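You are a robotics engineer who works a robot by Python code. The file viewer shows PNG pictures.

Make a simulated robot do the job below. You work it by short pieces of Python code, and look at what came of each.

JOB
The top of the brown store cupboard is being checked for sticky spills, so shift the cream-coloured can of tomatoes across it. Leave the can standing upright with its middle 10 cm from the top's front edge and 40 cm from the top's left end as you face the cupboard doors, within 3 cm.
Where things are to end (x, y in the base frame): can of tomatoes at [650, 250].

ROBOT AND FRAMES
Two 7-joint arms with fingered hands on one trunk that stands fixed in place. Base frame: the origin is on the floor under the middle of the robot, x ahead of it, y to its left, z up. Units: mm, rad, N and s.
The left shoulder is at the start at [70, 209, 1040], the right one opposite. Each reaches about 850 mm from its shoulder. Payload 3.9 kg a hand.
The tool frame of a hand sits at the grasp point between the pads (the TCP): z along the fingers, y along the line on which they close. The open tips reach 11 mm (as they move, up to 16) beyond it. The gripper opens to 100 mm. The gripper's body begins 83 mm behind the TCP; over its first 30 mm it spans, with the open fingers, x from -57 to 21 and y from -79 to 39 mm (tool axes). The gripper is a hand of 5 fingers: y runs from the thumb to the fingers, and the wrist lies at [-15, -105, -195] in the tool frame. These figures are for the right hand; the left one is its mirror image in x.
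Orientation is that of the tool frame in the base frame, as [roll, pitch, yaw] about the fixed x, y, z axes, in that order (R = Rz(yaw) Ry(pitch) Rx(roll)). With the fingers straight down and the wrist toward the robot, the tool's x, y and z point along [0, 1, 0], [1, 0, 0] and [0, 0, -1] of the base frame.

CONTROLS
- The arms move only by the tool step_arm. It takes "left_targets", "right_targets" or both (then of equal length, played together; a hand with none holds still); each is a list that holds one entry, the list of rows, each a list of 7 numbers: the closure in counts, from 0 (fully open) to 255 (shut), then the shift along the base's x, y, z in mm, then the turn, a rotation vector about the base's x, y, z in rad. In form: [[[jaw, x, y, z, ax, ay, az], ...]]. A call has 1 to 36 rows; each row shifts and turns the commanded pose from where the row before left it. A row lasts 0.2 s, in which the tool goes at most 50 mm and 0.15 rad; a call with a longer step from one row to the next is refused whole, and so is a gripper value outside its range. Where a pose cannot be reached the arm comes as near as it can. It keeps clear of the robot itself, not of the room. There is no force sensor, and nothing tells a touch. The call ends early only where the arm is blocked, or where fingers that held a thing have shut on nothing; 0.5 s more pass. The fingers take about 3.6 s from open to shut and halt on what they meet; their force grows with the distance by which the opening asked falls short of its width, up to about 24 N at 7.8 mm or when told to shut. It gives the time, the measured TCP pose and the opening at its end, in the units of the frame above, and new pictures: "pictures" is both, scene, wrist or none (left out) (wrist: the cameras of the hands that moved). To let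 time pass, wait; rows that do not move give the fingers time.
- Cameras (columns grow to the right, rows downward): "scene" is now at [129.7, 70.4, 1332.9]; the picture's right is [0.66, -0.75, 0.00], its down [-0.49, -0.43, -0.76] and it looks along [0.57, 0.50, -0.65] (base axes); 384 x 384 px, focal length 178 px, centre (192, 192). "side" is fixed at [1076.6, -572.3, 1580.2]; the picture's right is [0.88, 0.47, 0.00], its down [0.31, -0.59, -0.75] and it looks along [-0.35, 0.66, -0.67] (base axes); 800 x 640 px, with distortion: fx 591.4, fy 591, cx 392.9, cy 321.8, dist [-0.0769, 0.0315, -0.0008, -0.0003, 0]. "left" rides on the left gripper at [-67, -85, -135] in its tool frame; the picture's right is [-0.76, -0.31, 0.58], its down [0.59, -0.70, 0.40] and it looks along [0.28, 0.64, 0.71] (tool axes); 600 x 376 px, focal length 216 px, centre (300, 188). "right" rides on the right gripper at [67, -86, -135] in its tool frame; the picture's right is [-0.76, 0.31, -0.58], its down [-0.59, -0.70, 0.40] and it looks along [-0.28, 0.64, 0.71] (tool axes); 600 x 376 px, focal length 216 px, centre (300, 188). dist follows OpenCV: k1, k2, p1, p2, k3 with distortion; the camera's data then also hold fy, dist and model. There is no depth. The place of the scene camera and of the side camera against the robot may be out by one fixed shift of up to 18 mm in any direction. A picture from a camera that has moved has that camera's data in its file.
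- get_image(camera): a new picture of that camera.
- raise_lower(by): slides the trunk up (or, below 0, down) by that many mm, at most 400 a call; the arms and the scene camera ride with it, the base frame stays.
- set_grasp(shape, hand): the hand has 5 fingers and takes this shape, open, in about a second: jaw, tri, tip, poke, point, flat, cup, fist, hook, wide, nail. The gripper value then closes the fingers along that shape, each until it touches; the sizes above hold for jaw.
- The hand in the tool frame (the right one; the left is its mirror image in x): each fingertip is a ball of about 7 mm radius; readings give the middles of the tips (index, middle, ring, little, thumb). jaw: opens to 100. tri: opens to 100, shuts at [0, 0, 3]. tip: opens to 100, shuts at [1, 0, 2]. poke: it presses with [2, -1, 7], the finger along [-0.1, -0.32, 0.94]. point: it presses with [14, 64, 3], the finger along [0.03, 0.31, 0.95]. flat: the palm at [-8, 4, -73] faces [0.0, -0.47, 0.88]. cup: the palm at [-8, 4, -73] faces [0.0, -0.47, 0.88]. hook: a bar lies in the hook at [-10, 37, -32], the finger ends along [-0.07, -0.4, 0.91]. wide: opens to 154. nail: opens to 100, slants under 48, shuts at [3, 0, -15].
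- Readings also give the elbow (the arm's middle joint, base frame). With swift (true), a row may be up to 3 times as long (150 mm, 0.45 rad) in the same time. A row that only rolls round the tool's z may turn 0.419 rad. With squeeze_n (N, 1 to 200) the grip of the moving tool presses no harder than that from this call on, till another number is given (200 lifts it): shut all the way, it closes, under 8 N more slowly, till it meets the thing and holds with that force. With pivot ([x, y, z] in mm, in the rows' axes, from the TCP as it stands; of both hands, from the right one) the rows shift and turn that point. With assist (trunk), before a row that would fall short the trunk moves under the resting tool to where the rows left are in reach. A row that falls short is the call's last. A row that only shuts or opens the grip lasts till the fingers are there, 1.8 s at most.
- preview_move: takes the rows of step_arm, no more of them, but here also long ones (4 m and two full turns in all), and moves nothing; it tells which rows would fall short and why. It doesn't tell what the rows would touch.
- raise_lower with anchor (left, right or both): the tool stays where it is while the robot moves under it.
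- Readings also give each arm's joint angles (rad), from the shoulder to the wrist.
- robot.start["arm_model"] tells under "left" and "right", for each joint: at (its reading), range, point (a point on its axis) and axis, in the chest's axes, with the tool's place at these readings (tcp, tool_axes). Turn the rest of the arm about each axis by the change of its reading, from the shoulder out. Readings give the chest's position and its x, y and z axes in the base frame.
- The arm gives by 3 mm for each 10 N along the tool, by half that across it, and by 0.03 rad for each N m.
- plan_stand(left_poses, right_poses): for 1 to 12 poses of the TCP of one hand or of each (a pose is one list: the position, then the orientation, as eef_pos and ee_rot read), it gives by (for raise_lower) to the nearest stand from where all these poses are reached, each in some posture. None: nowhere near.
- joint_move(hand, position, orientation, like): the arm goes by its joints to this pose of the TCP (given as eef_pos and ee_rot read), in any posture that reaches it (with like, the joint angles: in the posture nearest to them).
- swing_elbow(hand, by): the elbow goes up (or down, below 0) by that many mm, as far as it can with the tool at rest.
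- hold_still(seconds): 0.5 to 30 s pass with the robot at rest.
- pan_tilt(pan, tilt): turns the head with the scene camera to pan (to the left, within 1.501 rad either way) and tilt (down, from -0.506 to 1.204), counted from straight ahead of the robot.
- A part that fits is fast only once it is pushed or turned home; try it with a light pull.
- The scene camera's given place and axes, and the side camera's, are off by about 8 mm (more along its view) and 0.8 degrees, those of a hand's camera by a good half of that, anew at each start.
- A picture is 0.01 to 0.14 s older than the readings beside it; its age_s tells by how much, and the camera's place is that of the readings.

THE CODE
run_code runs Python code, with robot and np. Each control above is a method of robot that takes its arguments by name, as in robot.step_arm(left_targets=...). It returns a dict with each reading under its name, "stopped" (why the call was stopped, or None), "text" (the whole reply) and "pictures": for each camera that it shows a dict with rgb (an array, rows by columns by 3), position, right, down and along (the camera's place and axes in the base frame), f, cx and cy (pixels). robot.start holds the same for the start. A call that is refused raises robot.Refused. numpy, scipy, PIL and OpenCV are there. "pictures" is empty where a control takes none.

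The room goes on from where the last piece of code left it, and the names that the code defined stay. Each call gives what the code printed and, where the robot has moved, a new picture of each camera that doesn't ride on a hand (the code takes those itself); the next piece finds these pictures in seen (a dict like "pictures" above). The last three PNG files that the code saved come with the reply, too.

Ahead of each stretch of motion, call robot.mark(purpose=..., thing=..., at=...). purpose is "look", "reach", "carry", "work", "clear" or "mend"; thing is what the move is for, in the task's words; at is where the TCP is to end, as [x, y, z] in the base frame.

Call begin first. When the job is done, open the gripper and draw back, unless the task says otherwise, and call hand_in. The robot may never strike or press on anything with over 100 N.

Request:
begin()

```text
The code runs in /workdir/runs/start0.
time_s: 0.0
left_eef_pos: [368.3, 347.1, 1157.4]
left_ee_rot: [3.14, 0.0, 1.881]
left_width: 99.7
left_shape: jaw
left_fingertips: [[-5.9, 54.7, -0.5], [10.5, 57.8, 3.6], [27.7, 58.6, 0.2], [42.5, 54.9, -21.4], [0.2, -57.7, 2.2]]
left_joint angles: [2.41, 1.426, 1.759, 2.012, -0.351, -2.733, 1.99]
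left_elbow: [114.3, 491.3, 1095.5]
right_eef_pos: [556.4, 0.7, 1066.1]
right_ee_rot: [3.141, 0.0, 1.881]
right_width: 100.0
right_shape: jaw
right_fingertips: [[5.9, 54.6, -0.5], [-10.8, 56.8, 3.5], [-28.7, 57.5, -0.4], [-42.7, 53.1, -21.0], [-0.6, -58.5, 3.2]]
right_joint angles: [2.431, 0.466, 1.143, 1.611, 1.525, 1.285, -2.724]
right_elbow: [256.2, -313.5, 1235.9]
trunk travel left (down, up): [-681.0, 159.0]
chest position: [0.5, 0.1, 1039.2]
chest axes: [[1.0, 0.0, 0.0], [0.0, 1.0, 0.0], [0.0, 0.0, 1.0]]
head pan, tilt: [0.723, 0.707]
at 0 s; pictures: scene, side
```

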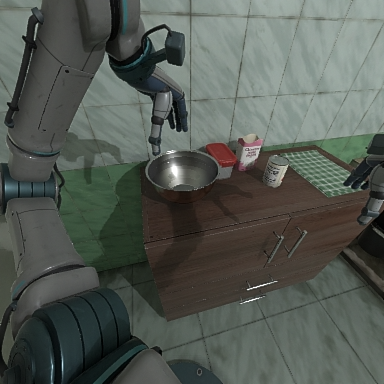

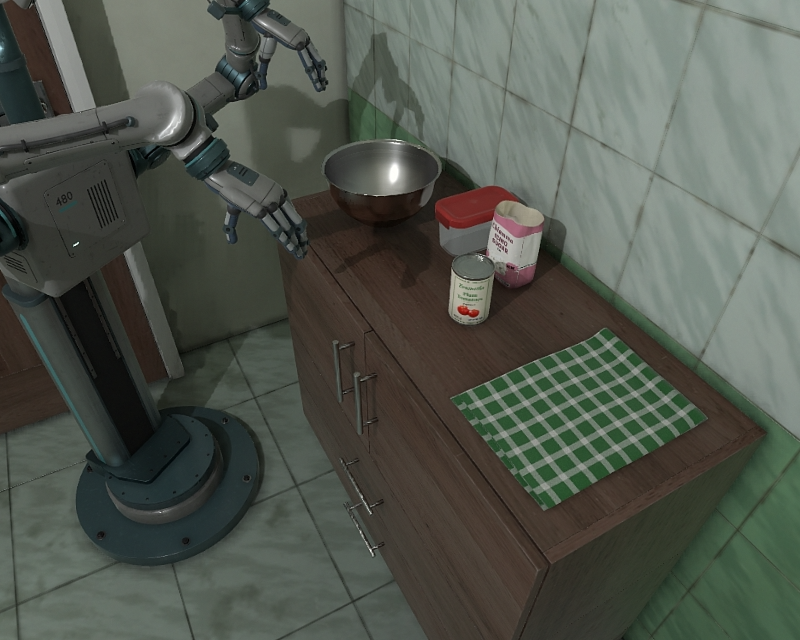

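```python
import cv2, numpy as np
from PIL import Image
print(robot.start.keys())
P=robot.start['pictures']
for k,v in P.items():
    print(k,{a:b for a,b in v.items() if a!='rgb'})
print(robot.start['arm_model'])
sc=P['scene']; sd=P['side']
Image.fromarray(sc['rgb']).crop((120,110,384,330)).resize((264*5,220*5),Image.BICUBIC).save('a.png')
Image.fromarray(sd['rgb']).crop((260,120,600,400)).resize((340*4,280*4),Image.BICUBIC).save('b.png')
r=robot.get_image(camera='right'); print(r['text'])
l=robot.get_image(camera='left'); print(l['text'])
R0=r['pictures']['right']; L0=l['pictures']['left']
Image.fromarray(np.vstack([R0['rgb'],L0['rgb']])).resize((1200,1504),Image.BICUBIC).save('c.png')
```

```text
dict_keys(['stopped', 'text', 'time_s', 'left_eef_pos', 'left_ee_rot', 'left_width', 'left_shape', 'left_fingertips', 'left_joint angles', 'left_elbow', 'right_eef_pos', 'right_ee_rot', 'right_width', 'right_shape', 'right_fingertips', 'right_joint angles', 'right_elbow', 'trunk travel left (down, up)', 'chest position', 'chest axes', 'head pan, tilt', 'pictures', 'arm_model'])
scene {'position': array([ 129.7,   70.4, 1332.9]), 'right': array([ 0.6618, -0.7497,  0.    ]), 'down': array([-0.487 , -0.4299, -0.7603]), 'along': array([ 0.57  ,  0.5032, -0.6496]), 'f': 178.4, 'cx': 192.0, 'cy': 192.0, 'age_s': 0.02}
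right {'position': array([ 454.3,   38.1, 1200.2]), 'right': array([ 0.524 , -0.627 ,  0.5764]), 'down': array([-0.4888, -0.7756, -0.3994]), 'along': array([ 0.6975, -0.0725, -0.7129]), 'f': 215.9, 'cx': 300.0, 'cy': 188.0, 'age_s': 0.037}
left {'position': array([ 306.3,  255.8, 1292.5]), 'right': array([-0.0593, -0.814 , -0.5779]), 'down': array([-0.8498,  0.345 , -0.3986]), 'along': array([ 0.5238,  0.4674, -0.7122]), 'f': 215.9, 'cx': 300.0, 'cy': 188.0, 'age_s': 0.025}
side {'position': array([1076.6, -572.3, 1580.2]), 'right': array([0.8845, 0.4665, 0.    ]), 'down': array([ 0.311 , -0.5896, -0.7454]), 'along': array([-0.3477,  0.6593, -0.6666]), 'f': 591.4, 'cx': 392.9, 'cy': 321.8, 'fy': 591.0, 'dist': array([-0.0769,  0.0315, -0.0008, -0.0003,  0.    ]), 'model': 'radial', 'age_s': 0.043}
{'left': {'at': [2.41082, 1.42524, 1.75929, 2.01149, -0.34994, -2.73284, 1.99002], 'range': [[-1.15192, 2.96706], [-0.40143, 2.56563], [-2.56563, 2.56563], [0.03491, 2.51327], [-2.86234, 2.86234], [-2.86234, 2.86234], [-3.00197, 3.00197]], 'point': [[70.0, 139.5, 0.0], [70.0, 208.7, 0.0], [78.4, 294.3, 9.3], [113.0, 489.6, 56.3], [167.2, 454.9, 147.8], [263.2, 328.7, 313.1], [294.8, 338.9, 269.2]], 'axis': [[0.0, -1.0, 0.0], [-0.7447, 0.0, 0.6674], [-0.0969, -0.9894, -0.1081], [0.8552, -0.0272, -0.5175], [-0.4191, 0.551, -0.7216], [-0.9958, 0.0501, -0.0765], [-0.5729, -0.1848, 0.7985]], 'slides': [False, False, False, False, False, False, False], 'tcp': [368.0, 346.8, 118.1], 'tool_axes': [[-0.3061, 0.952, 0.0006], [0.952, 0.3061, 0.0002], [0.0, 0.0007, -1.0]]}, 'right': {'at': [2.43212, 0.46513, 1.14371, 1.61042, 1.52489, 1.28491, -2.72516], 'range': [[-1.15192, 2.96706], [-0.40143, 2.56563], [-2.56563, 2.56563], [0.03491, 2.51327], [-2.86234, 2.86234], [-2.86234, 2.86234], [-3.00197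, 3.00197]], 'point': [[70.0, -139.5, 0.0], [70.0, -208.8, 0.0], [120.3, -247.5, 58.6], [255.0, -313.8, 196.6], [332.9, -236.6, 218.1], [460.4, -46.4, 221.1], [491.9, -36.2, 177.2]], 'axis': [[0.0, -1.0, 0.0], [0.7587, 0.0, -0.6515], [0.5823, -0.4485, 0.6781], [-0.5695, 0.3701, 0.7339], [0.5566, 0.8307, 0.013], [-0.2222, 0.7605, -0.6101], [0.5729, 0.1843, -0.7987]], 'slides': [False, False, False, False, False, False, False], 'tcp': [556.0, 0.1, 26.1], 'tool_axes': [[-0.3061, 0.952, 0.0001], [0.952, 0.3061, 0.0], [-0.0001, 0.0001, -1.0]]}}
taken
taken
at 0 s; pictures: a.png, b.png, c.png
```

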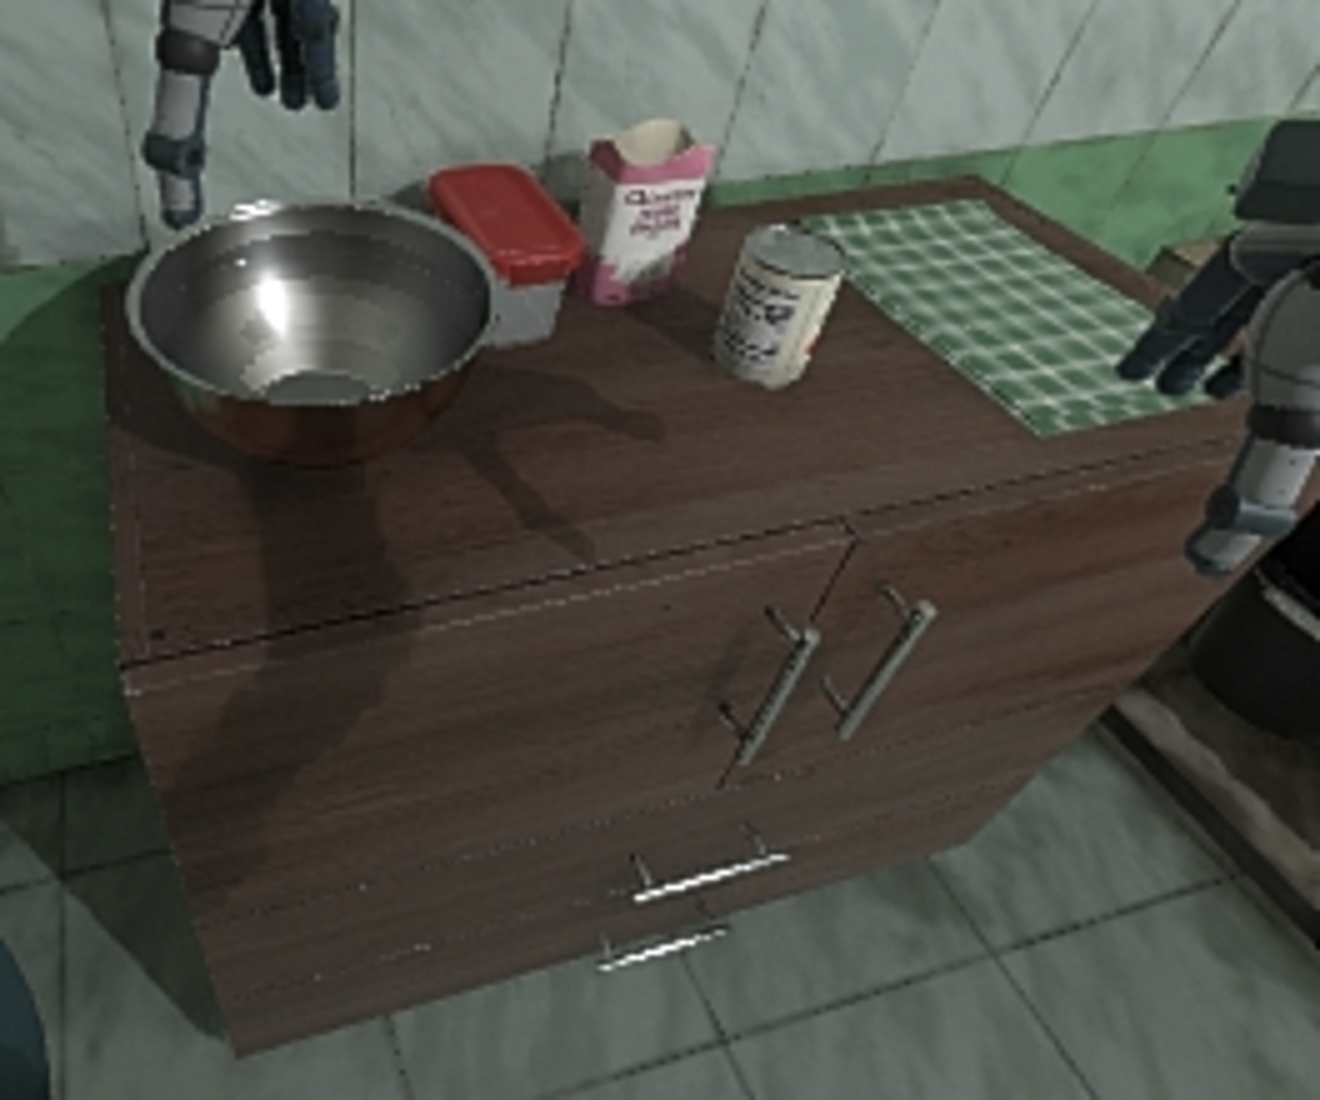

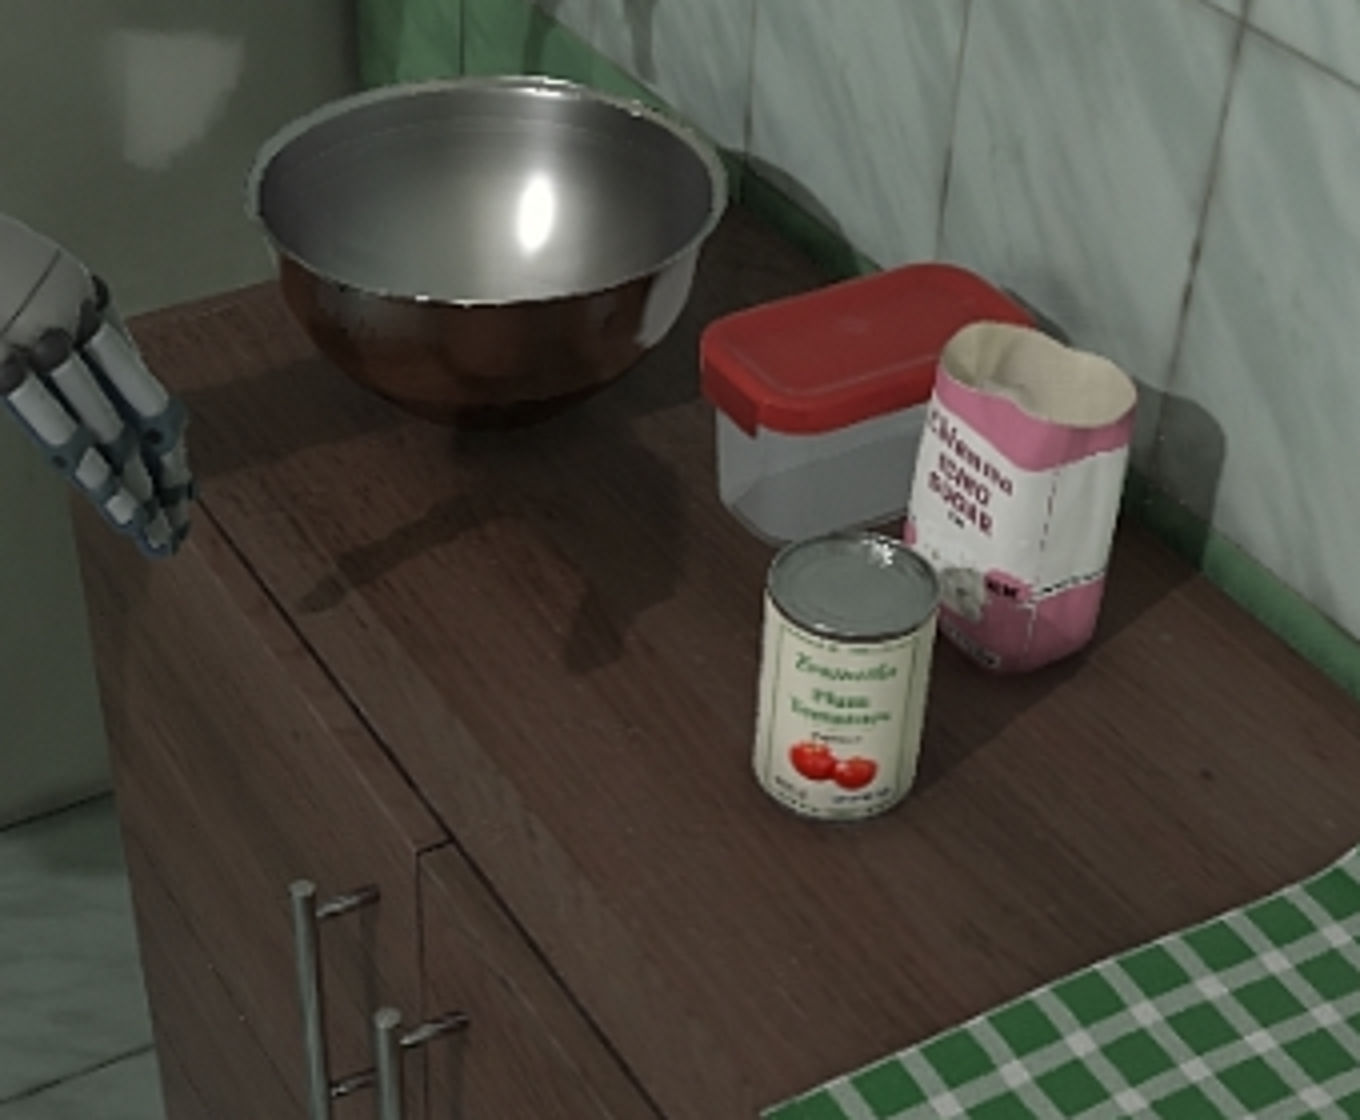

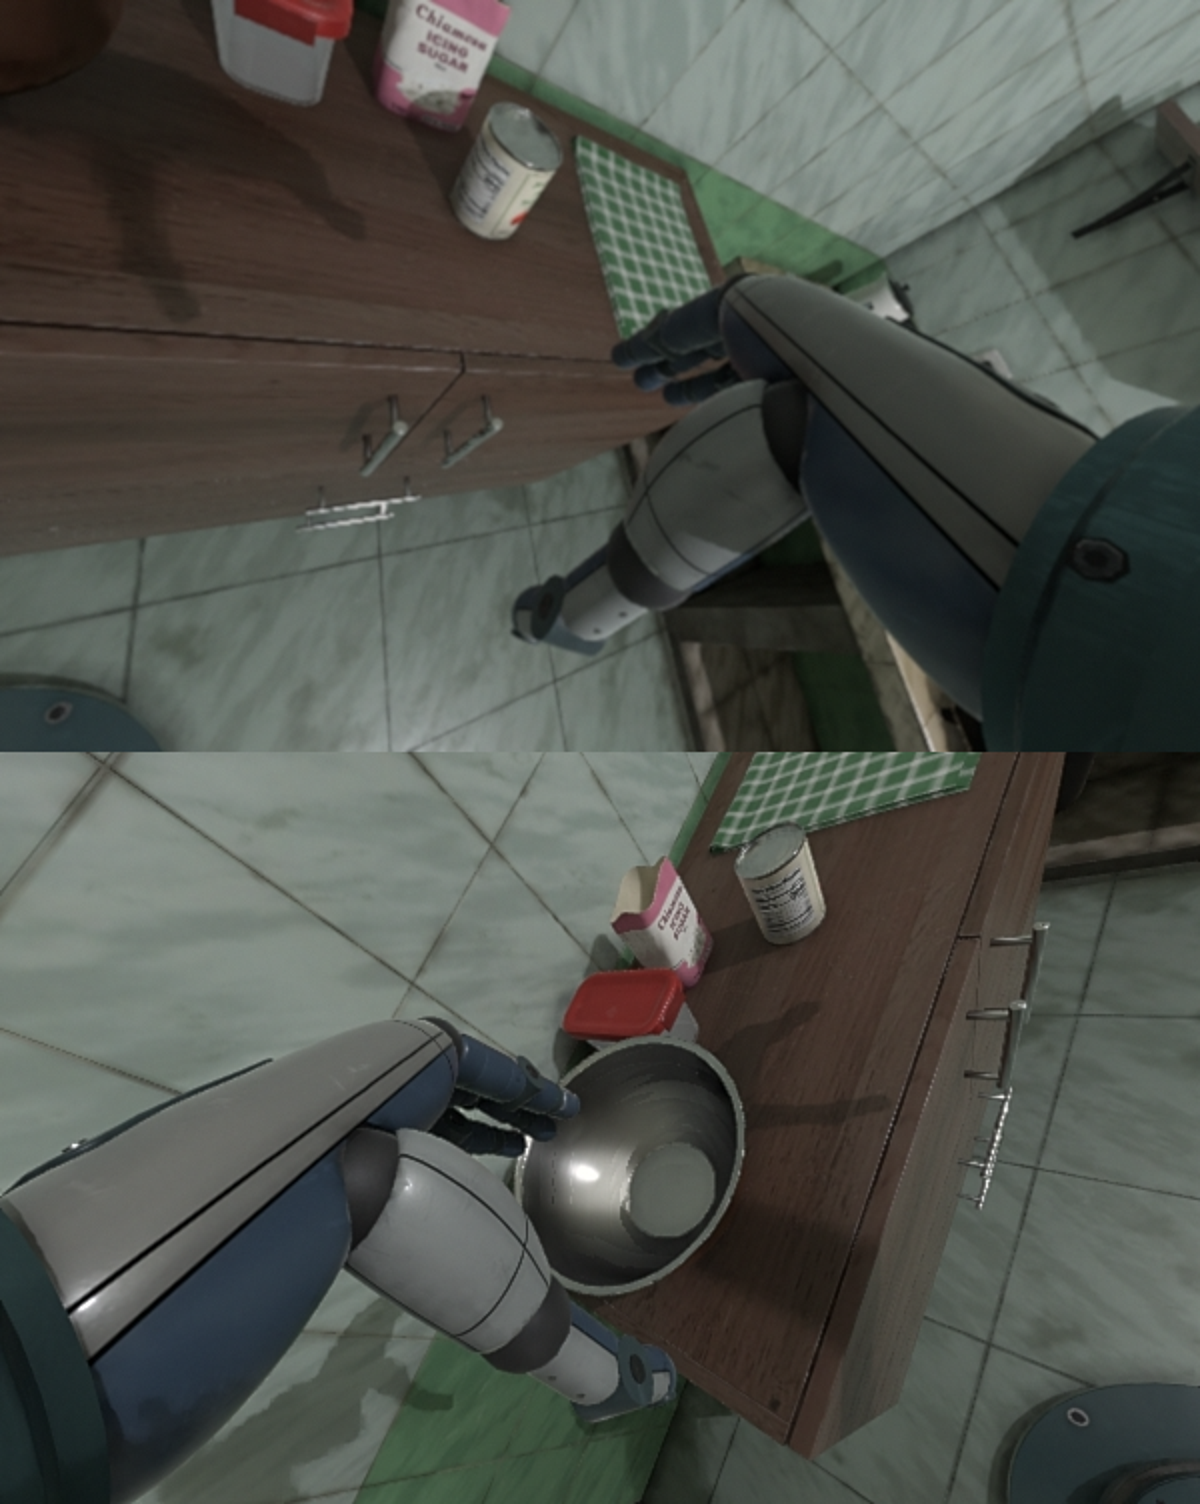

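```python
from scipy.spatial.transform import Rotation as Rot
from scipy.optimize import least_squares
def cammat(c):
    return np.array([c['right'],c['down'],c['along']],float)
def proj(c,X,d=None):
    X=np.atleast_2d(X).astype(float)
    M=cammat(c); p=np.array(c['position'],float)
    if d is not None:
        p=p+M.T@d[:3]; M=Rot.from_rotvec(d[3:6]).as_matrix()@M
    Y=(X-p)@M.T
    x=Y[:,0]/Y[:,2]; y=Y[:,1]/Y[:,2]
    if 'dist' in c:
        k1,k2,p1,p2,k3=c['dist']; r2=x*x+y*y
        s=1+k1*r2+k2*r2**2+k3*r2**3
        x,y=x*s+2*p1*x*y+p2*(r2+2*x*x), y*s+p1*(r2+2*y*y)+2*p2*x*y
    return np.c_[c['f']*x+c['cx'],c.get('fy',c['f'])*y+c['cy']]
def ray(c,uv,d=None):
    K=np.array([[c['f'],0,c['cx']],[0,c.get('fy',c['f']),c['cy']],[0,0,1]])
    q=cv2.undistortPoints(np.array([[uv]],float),K,np.array(c.get('dist',np.zeros(5)),float))[0,0]
    M=cammat(c); p=np.array(c['position'],float)
    if d is not None:
        p=p+M.T@d[:3]; M=Rot.from_rotvec(d[3:6]).as_matrix()@M
    v=M.T@np.array([q[0],q[1],1]); return p,v/np.linalg.norm(v)
def onz(c,uv,z,d=None):
    p,v=ray(c,uv,d); return p+v*(z-p[2])/v[2]
def tri(obs):
    A=np.zeros((3,3));b=np.zeros(3)
    for o in obs:
        p,v=ray(*o); Q=np.eye(3)-np.outer(v,v); A+=Q;b+=Q@p
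    return np.linalg.solve(A,b)
cams={'sc':sc,'sd':sd,'R':R0,'L':L0}
F={'gap':{'sc':(288.6,213.8),'sd':(372.75,330.5),'R':(231.5,176.5),'L':(479.5,92)},
   'can':{'sc':(279,160.4),'sd':(473.25,266.5),'R':(262.5,68.5),'L':(385.5,49.5)},
   'FL':{'sc':(144.4,243.6),'L':(393.5,345.5)},
   'BR':{'sc':(314.4,145.2),'sd':(767,432),'R':(342.5,85.5)},
   'h1':{'sc':(120+810/5,110+635/5),'sd':(260+302/4,120+887/4),'R':(200,214),'L':(509.5,127)},
   'h2':{'sc':(120+926/5,110+607/5),'sd':(260+387/4,120+1016/4),'R':(248.5,212),'L':(521,88)},
}
for k,o in F.items():
    X=tri([(cams[c],uv) for c,uv in o.items()])
    print(k,X.round(1),{c:(proj(cams[c],X)[0]-uv).round(1).tolist() for c,uv in o.items()})
def crop(c,box,s,name,gain=1.0):
    im=np.clip(c['rgb'].astype(float)*gain,0,255).astype(np.uint8)
    im=Image.fromarray(im).crop(box).resize(((box[2]-box[0])*s,(box[3]-box[1])*s),Image.BICUBIC)
    if name: im.save(name)
    return im
crop(R0,(160,30,380,250),6,'a.png',1.4)
crop(L0,(330,0,550,376),4,'b.png',1.4)
crop(sd,(430,300,800,600),4,'c.png',1.4)
```

```text
gap [676.  101.5 858.9] {'sc': [-1.6, 1.0], 'sd': [-2.1, 0.1], 'R': [2.5, -0.1], 'L': [-1.8, -1.6]}
can [810.6 222.2 967. ] {'sc': [-1.4, 1.5], 'sd': [-2.4, 1.2], 'R': [3.5, -0.9], 'L': [-2.1, -1.0]}
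FL [264.9 380.2 867.5] {'sc': [0.0, -0.0], 'L': [-0.0, 0.0]}
BR [1332.3  181.2  858.5] {'sc': [-1.2, 0.5], 'sd': [-1.2, 1.3], 'R': [1.8, -0.6]}
h1 [604.6  83.2 814.2] {'sc': [-1.5, 0.8], 'sd': [-2.2, 0.2], 'R': [1.5, 0.2], 'L': [-2.4, -2.5]}
h2 [681.1  31.2 813.5] {'sc': [-1.9, 1.0], 'sd': [-2.4, 0.1], 'R': [1.9, 0.3], 'L': [-2.6, -2.4]}
at 0 s; pictures: a.png, b.png, c.png
```

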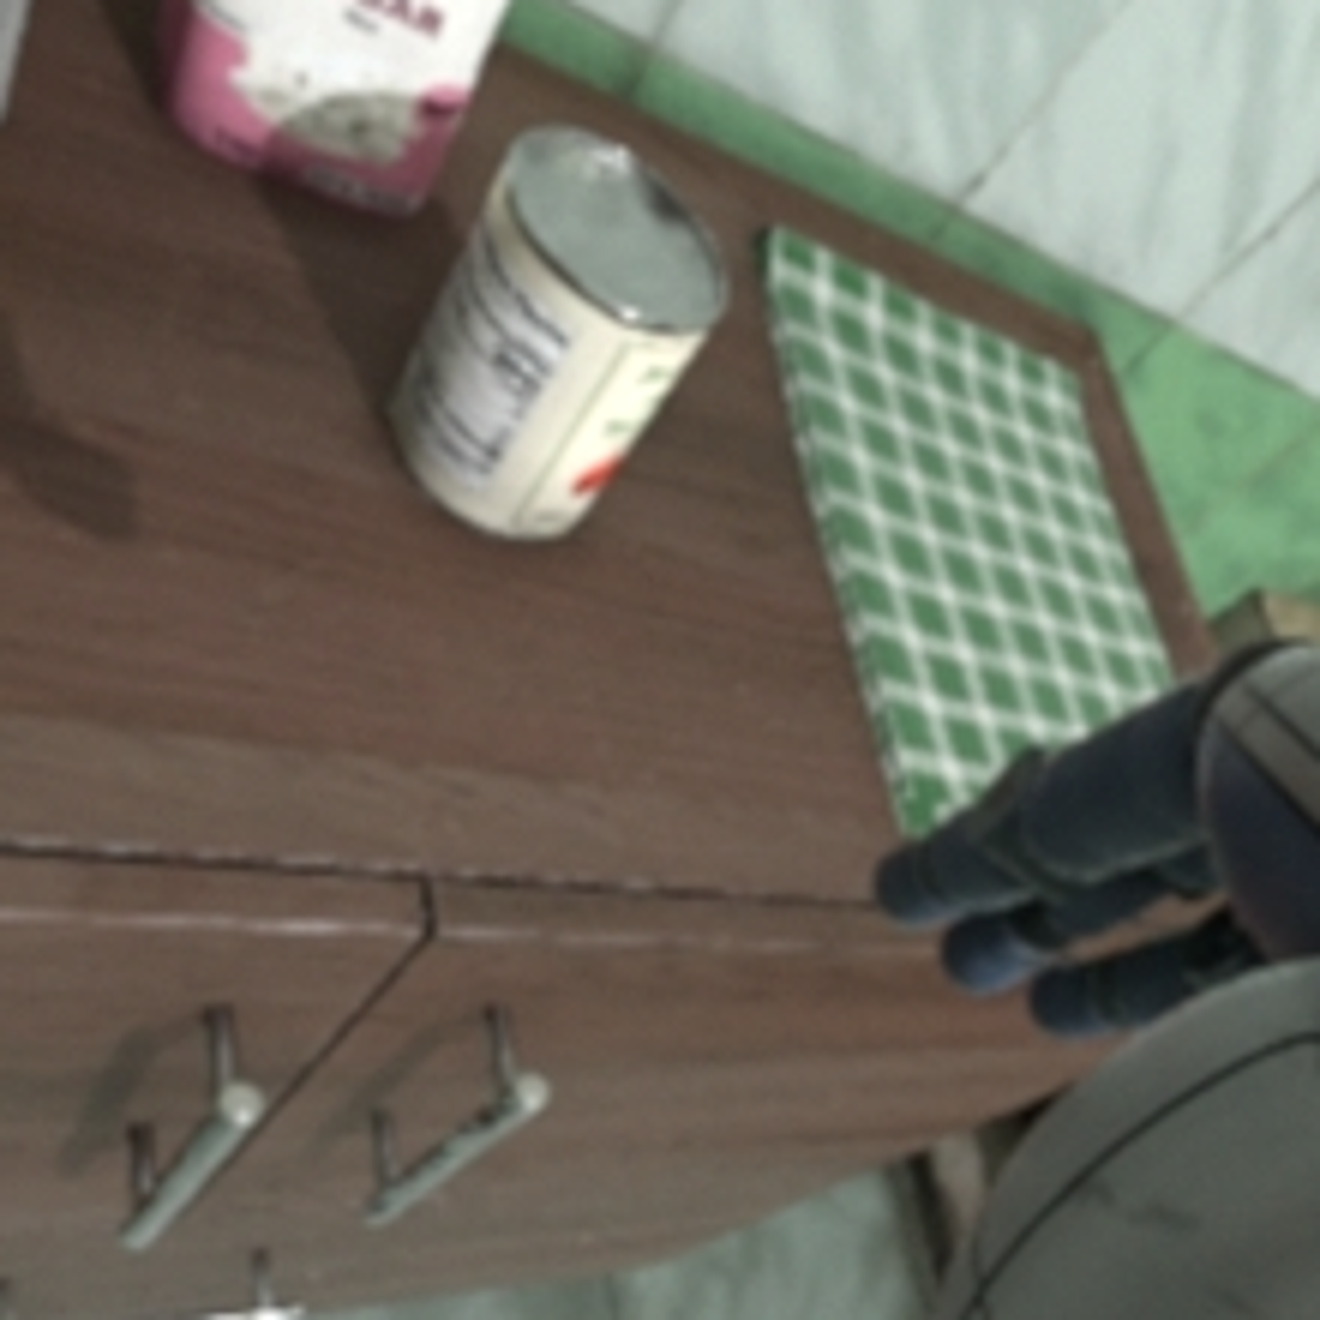

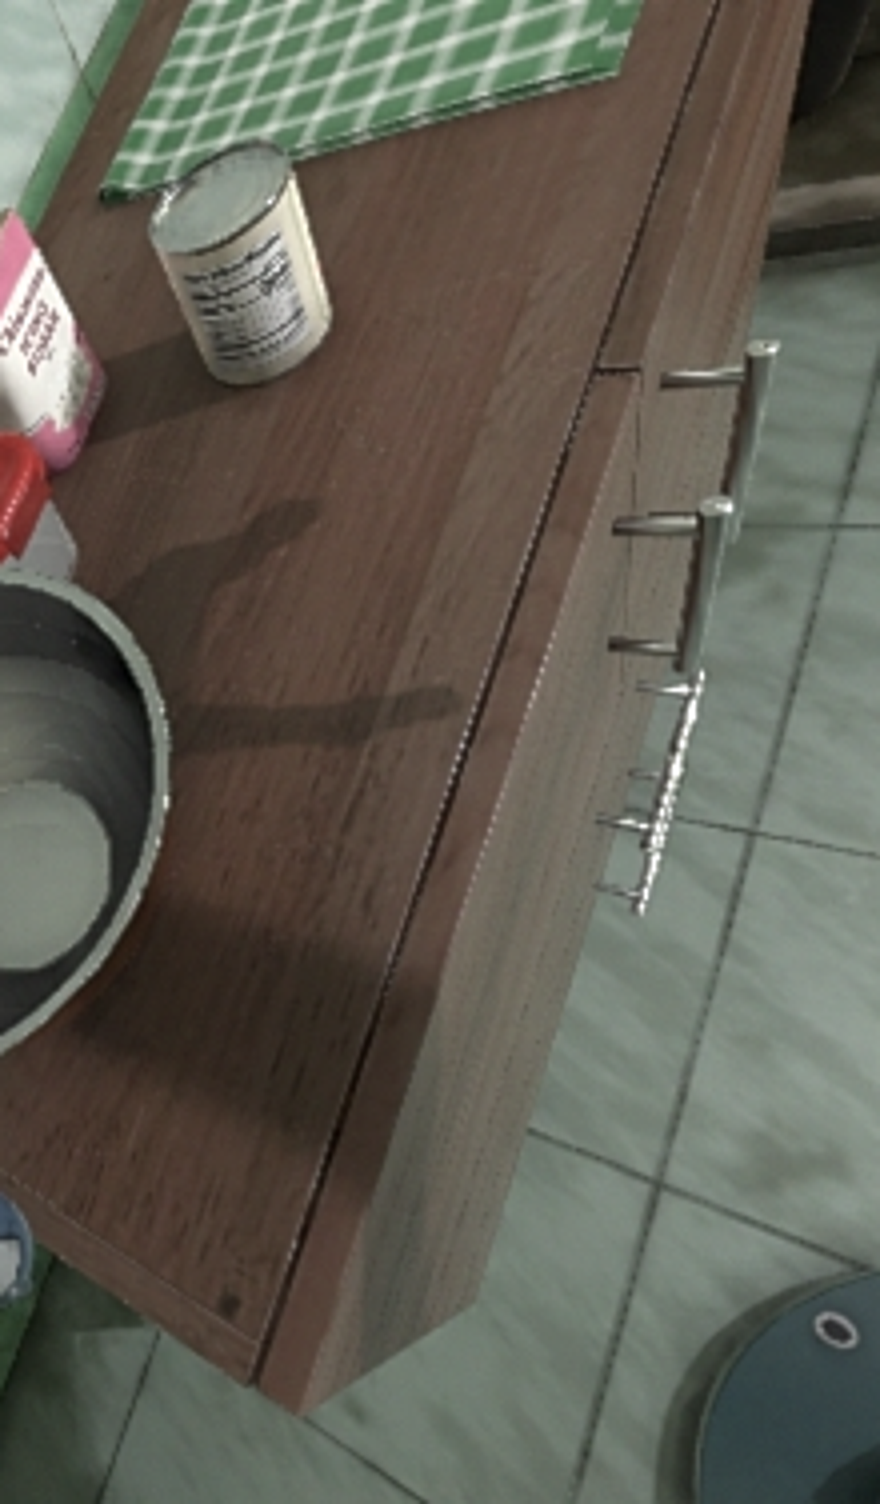

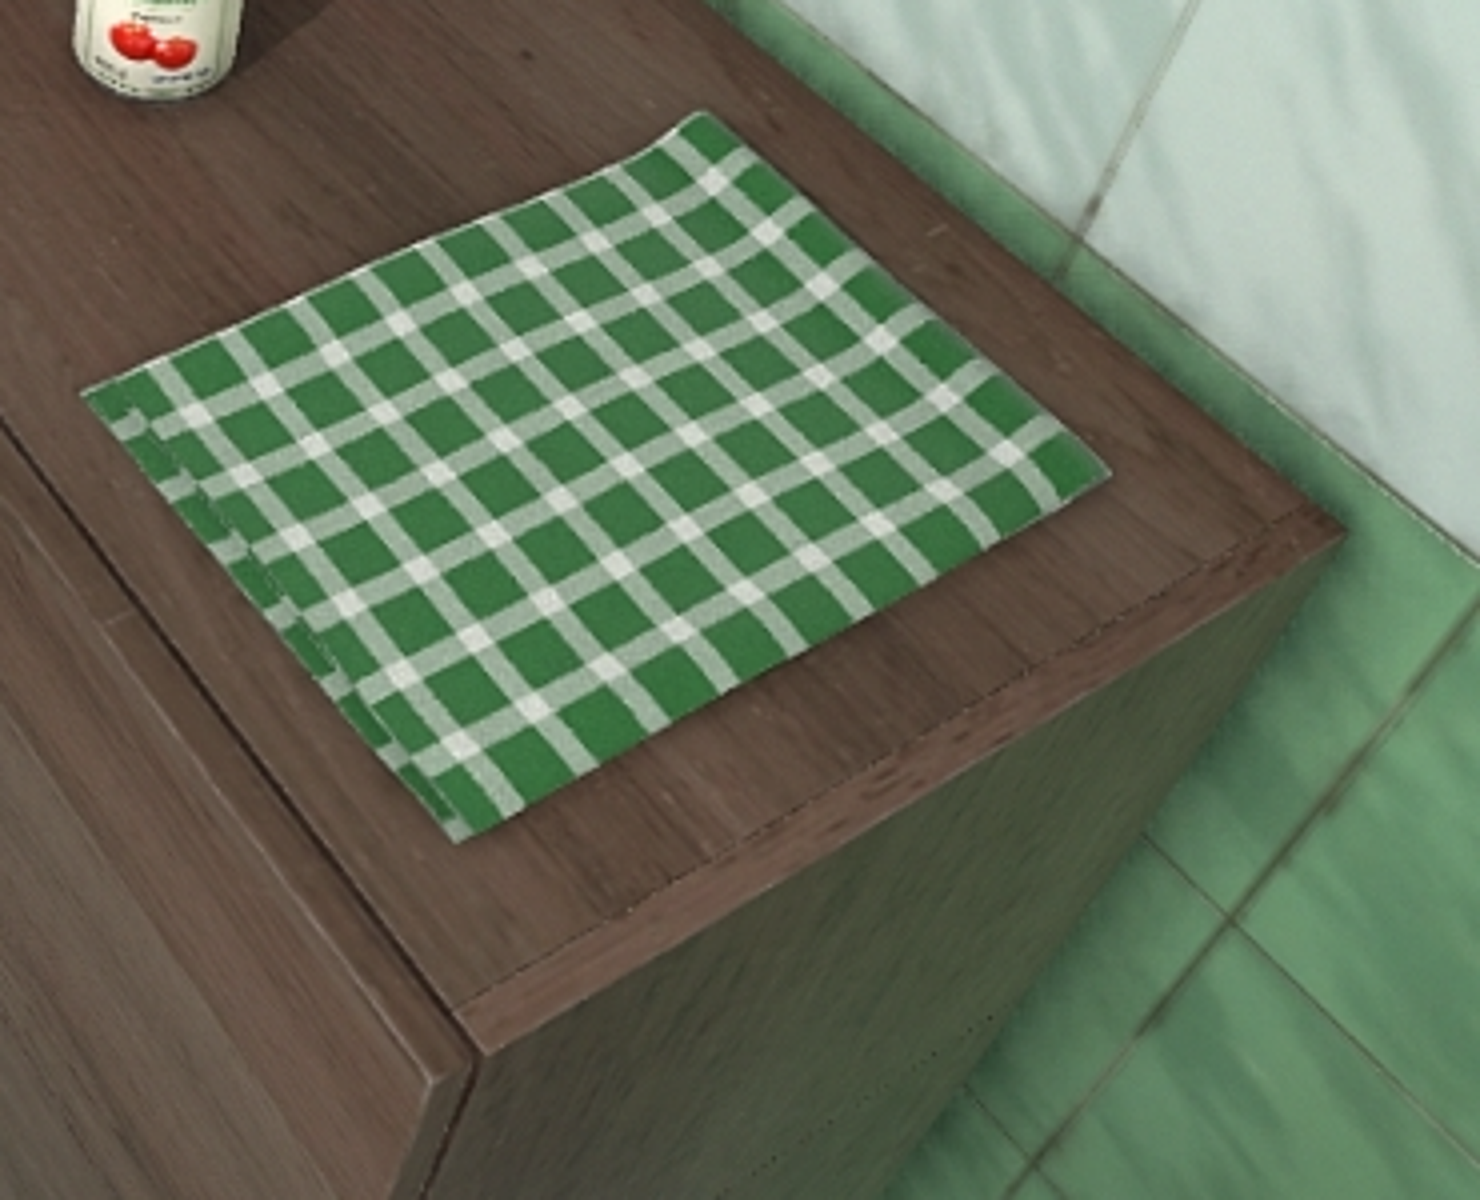

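```python
S=robot.start
def toolR(r,h): return Rot.from_euler('xyz',r[h+'_ee_rot']).as_matrix()
def tips(r,h): return np.array(r[h+'_eef_pos'])+np.array(r[h+'_fingertips'])@toolR(r,h).T
from PIL import ImageDraw
def overlay(c,box,s,pts,name=None,gain=1.4,d=None,rad=3):
    im=crop(c,box,s,None,gain); dr=ImageDraw.Draw(im)
    for u,v in proj(c,pts,d):
        x=(u-box[0])*s;y=(v-box[1])*s
        dr.ellipse((x-rad,y-rad,x+rad,y+rad),fill=(255,0,0))
    if name: im.save(name)
    return im
T=np.vstack([tips(S,'left'),tips(S,'right')])
print(T.round(1))
overlay(sd,(200,20,350,280),5,T,'a.png')
a=overlay(sc,(135,100,205,170),10,T); b=overlay(sc,(314,165,384,235),10,T)
Image.fromarray(np.hstack([np.array(a),np.array(b)])).save('b.png')
a=overlay(R0,(240,150,380,340),5,T[5:]); b=overlay(L0,(220,150,360,340),5,T[:5])
Image.fromarray(np.hstack([np.array(a),np.array(b)])).save('c.png')
```

```text
[[ 422.2  358.2 1158. ]
 [ 420.1  374.7 1153.9]
 [ 415.6  391.4 1157.3]
 [ 407.6  404.3 1178.9]
 [ 313.3  329.7 1155.1]
 [ 606.6   23.  1066.6]
 [ 613.8    7.8 1062.6]
 [ 619.9   -9.1 1066.5]
 [ 620.   -23.8 1087.1]
 [ 500.9  -17.7 1062.9]]
at 0 s; pictures: a.png, b.png, c.png
```

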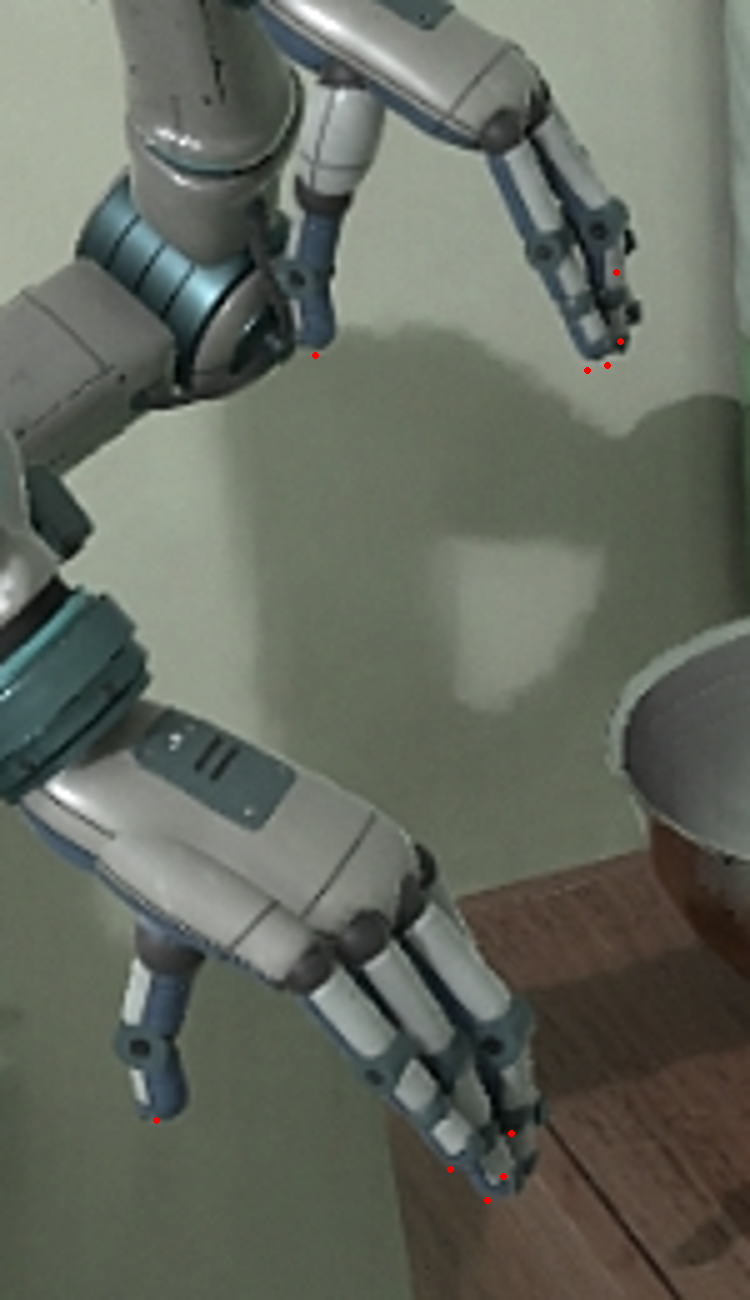

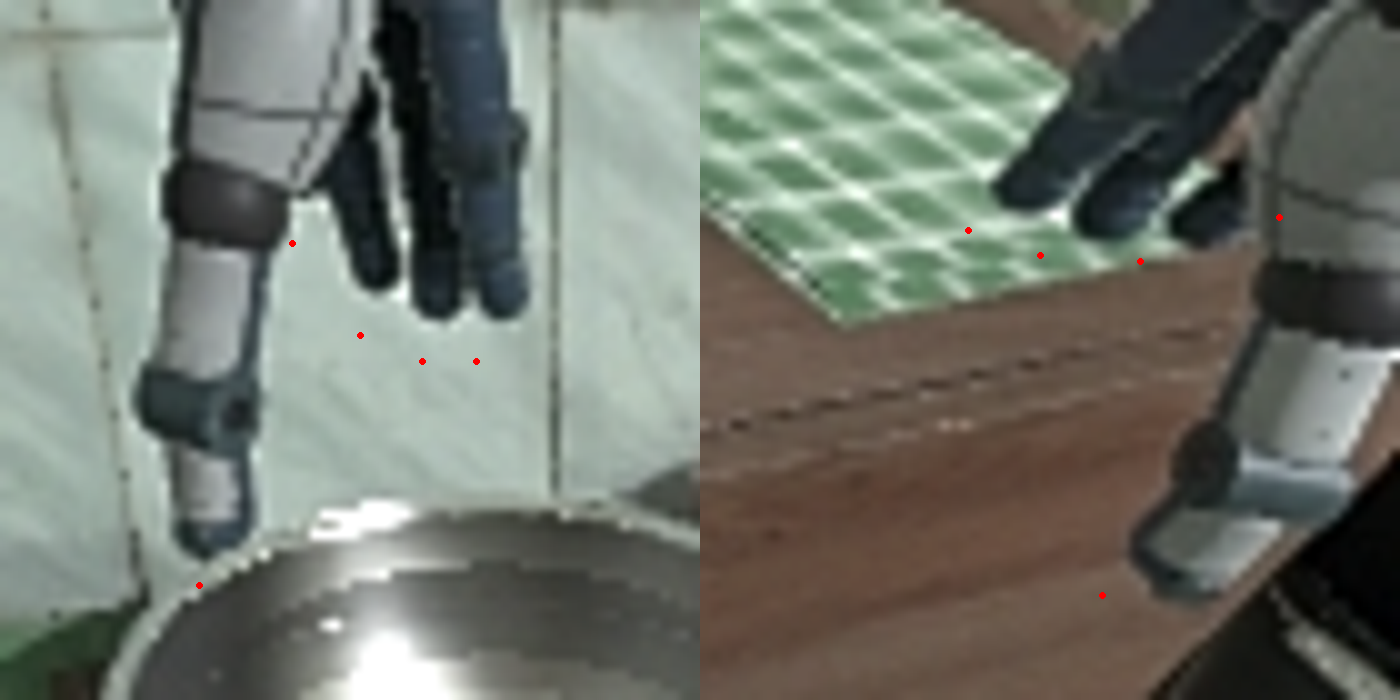

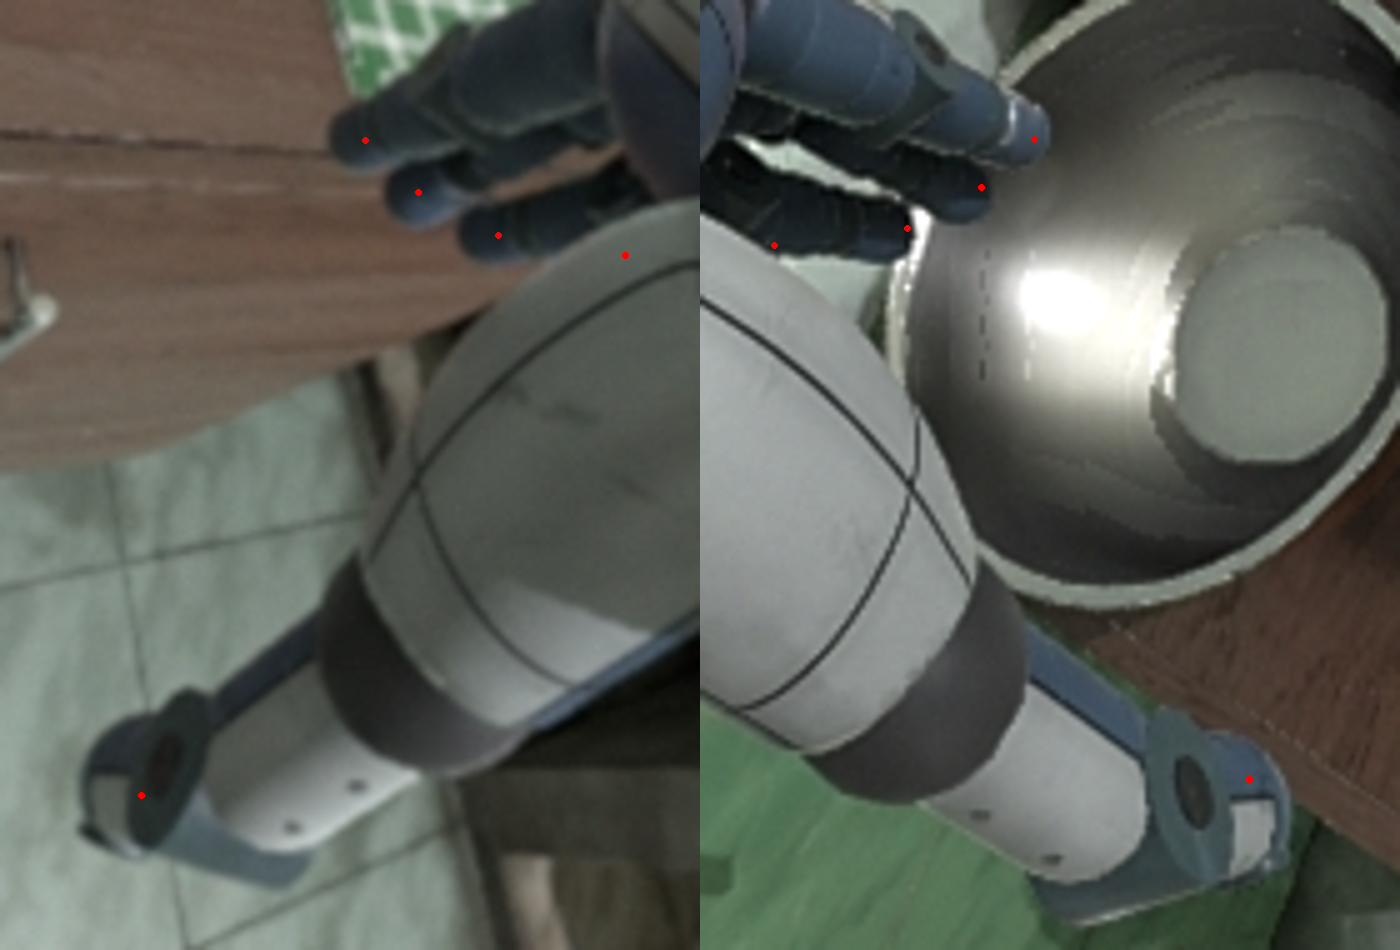

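```python
def c2(box,s,x,y): return (box[0]+x/s,box[1]+y/s)
K=[] # known points
for i,xy in {0:(593,343),4:(318,331),9:(161,1097),7:(499,1174)}.items(): K.append(('sd',T[i],c2((200,20),5,*xy)))
for i,xy in {0:(503,295),1:(437,295),2:(375,268),4:(210,523)}.items(): K.append(('sc',T[i],c2((135,100),10,*xy)))
for i,xy in {5:(1027-700,185),6:(1105-700,213),7:(1203-700,222),9:(1172-700,560)}.items(): K.append(('sc',T[i],c2((314,165),10,*xy)))
for i,xy in {5:(361,138),6:(417,195),7:(492,233)}.items(): K.append(('R',T[i],c2((240,150),5,*xy)))
for i,xy in {0:(1018-700,133),1:(960-700,190),2:(884-700,230)}.items(): K.append(('L',T[i],c2((220,150),5,*xy)))
bR=(160,30);bL=(330,0);bS=(430,300);bC=(120,110);bS2=(260,120)
F={'gap':{'sc':(288.6,213.8),'sd':(372.75,330.5),'R':c2(bR,6,425,877),'L':c2(bL,4,596,369)},
   'gap2':{'sc':c2(bC,5,857,538),'sd':c2(bS2,4,417,853),'R':c2(bR,6,432,932),'L':c2(bL,4,640,371)},
   'can':{'sc':(279,160.4),'sd':(473.25,266.5),'R':c2(bR,6,615,229),'L':c2(bL,4,222,198)},
   'FL':{'sc':(144.4,243.6),'L':c2(bL,4,252,1385)},
   'BR':{'sc':(314.4,145.2),'sd':c2(bS,4,1349,531),'R':c2(bR,6,1093,328)},
   'FR':{'sd':c2(bS,4,486,1056)},
   'cl1':{'sc':c2(bC,5,1040,436),'sd':c2(bS,4,82,396),'L':c2(bL,4,618,72)},
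   'cl2':{'sd':c2(bS,4,703,110),'R':c2(bR,6,772,228),'L':c2(bL,4,104,189)},
   'cl3':{'sd':c2(bS,4,1111,473),'R':c2(bR,6,1072,368),'sc':c2(bC,5,984,200)},
   'h1':{'sc':(120+810/5,110+635/5),'sd':(260+302/4,120+887/4),'R':c2(bR,6,241,1103),'L':c2(bL,4,716,506)},
   'h2':{'sc':(120+926/5,110+607/5),'sd':(260+387/4,120+1016/4),'R':c2(bR,6,531,1091),'L':c2(bL,4,764,349)},
}
names=list(F); cn=list(cams)
X0=[]
for k in names:
    o=F[k]
    X0.append(tri([(cams[c],uv) for c,uv in o.items()]) if len(o)>1 else onz(sd,o['sd'],860))
def res(p):
    D={c:p[6*i:6*i+6] for i,c in enumerate(cn)}
    n=6*len(cn); zt=p[n]; X=dict(zip(names,p[n+1:].reshape(-1,3)))
    r=[]
    for c in cn:
        fixed=c in('sc','sd')
        r+=list(D[c][:3]/(10 if fixed else 3.5))+list(D[c][3:]/(0.011 if fixed else 0.007))
    for c,x,uv in K: r+=list((proj(cams[c],x,D[c])[0]-uv)/1.0)
    for k in names:
        for c,uv in F[k].items(): r+=list((proj(cams[c],X[k],D[c])[0]-uv)/0.6)
    for k in('FL','BR','FR'): r.append((X[k][2]-zt)/0.5)
    r.append((X['gap'][2]-zt+1)/1.5)
    r+=list((X['gap'][:2]-(X['FL'][:2]+X['FR'][:2])/2)/2)
    r.append((X['h1'][2]-X['h2'][2])/0.5)
    u=X['FR']-X['FL'];u/=np.linalg.norm(u); r.append(u@(X['BR']-X['FR'])/1)
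    return np.array(r)
p0=np.r_[np.zeros(24),860,np.ravel(X0)]
sol=least_squares(res,p0,x_scale='jac'); p=sol.x
D={c:p[6*i:6*i+6] for i,c in enumerate(cn)}; zt=p[24]; X=dict(zip(names,p[25:].reshape(-1,3)))
print('cost',sol.cost,len(sol.fun),'zt',zt)
for c in cn: print(c,D[c][:3].round(1),np.degrees(D[c][3:]).round(2))
for k in names: print(k,X[k].round(1))
u=X['FR']-X['FL'];print('width',np.linalg.norm(u));u/=np.linalg.norm(u); v=np.cross([0,0,1],u)
print(u,v,'goal',X['FL']+400*u+100*v, 'can uv',(X['can']-X['FL'])@u,(X['can']-X['FL'])@v)
def cyl(c,r,z0,z1,n=36):
    a=np.linspace(0,2*np.pi,n,endpoint=False)
    return np.vstack([np.c_[c[0]+r*np.cos(a),c[1]+r*np.sin(a),np.full(n,z)] for z in(z0,z1)])
C=cyl(X['can'],37.5,zt,X['can'][2])
ims=[overlay(sd,(425,240,525,340),7,C,d=D['sd'],rad=2,gain=1),overlay(R0,(210,35,310,135),7,C,d=D['R'],rad=2,gain=1),overlay(L0,(340,20,440,120),7,C,d=D['L'],rad=2,gain=1),overlay(sc,(250,145,300,195),14,C,d=D['sc'],rad=2,gain=1)]
ims=[np.array(i) for i in ims]
Image.fromarray(np.vstack([np.hstack(ims[:2]),np.hstack(ims[2:])])).save('a.png')
```

```text
cost 15.392486556300872 138 zt 850.3290004252607
sc [-4.3  9.8 11.2] [ 0.16 -0.04  0.31]
sd [-5.5  4.3  7.3] [ 0.13 -0.12 -0.  ]
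R [ 0.3 -1.3 -0.4] [ 0.49 -0.14  0.01]
L [ 4.4 -0.9  4.2] [0.29 0.32 0.31]
gap [676.6 103.1 849.8]
gap2 [666.2  89.3 848.8]
can [810.3 223.7 959.6]
FL [264.3 383.4 850.3]
BR [1331.   181.6  850.3]
FR [1090.3 -174.8  850.3]
cl1 [865.9  17.  852.9]
cl2 [1049.5  282.7  868.9]
cl3 [1239.9  156.4  862.7]
h1 [605.8  83.6 805.5]
h2 [682.2  31.4 805.5]
width 996.9035322652979
[ 8.28504528e-01 -5.59982363e-01  2.33060509e-05] [ 0.55998236  0.82850453 -0.        ] goal [651.713438   242.26425105 850.32234486] can uv 541.7779166138642 173.39474265314175
at 0 s; pictures: a.png
```

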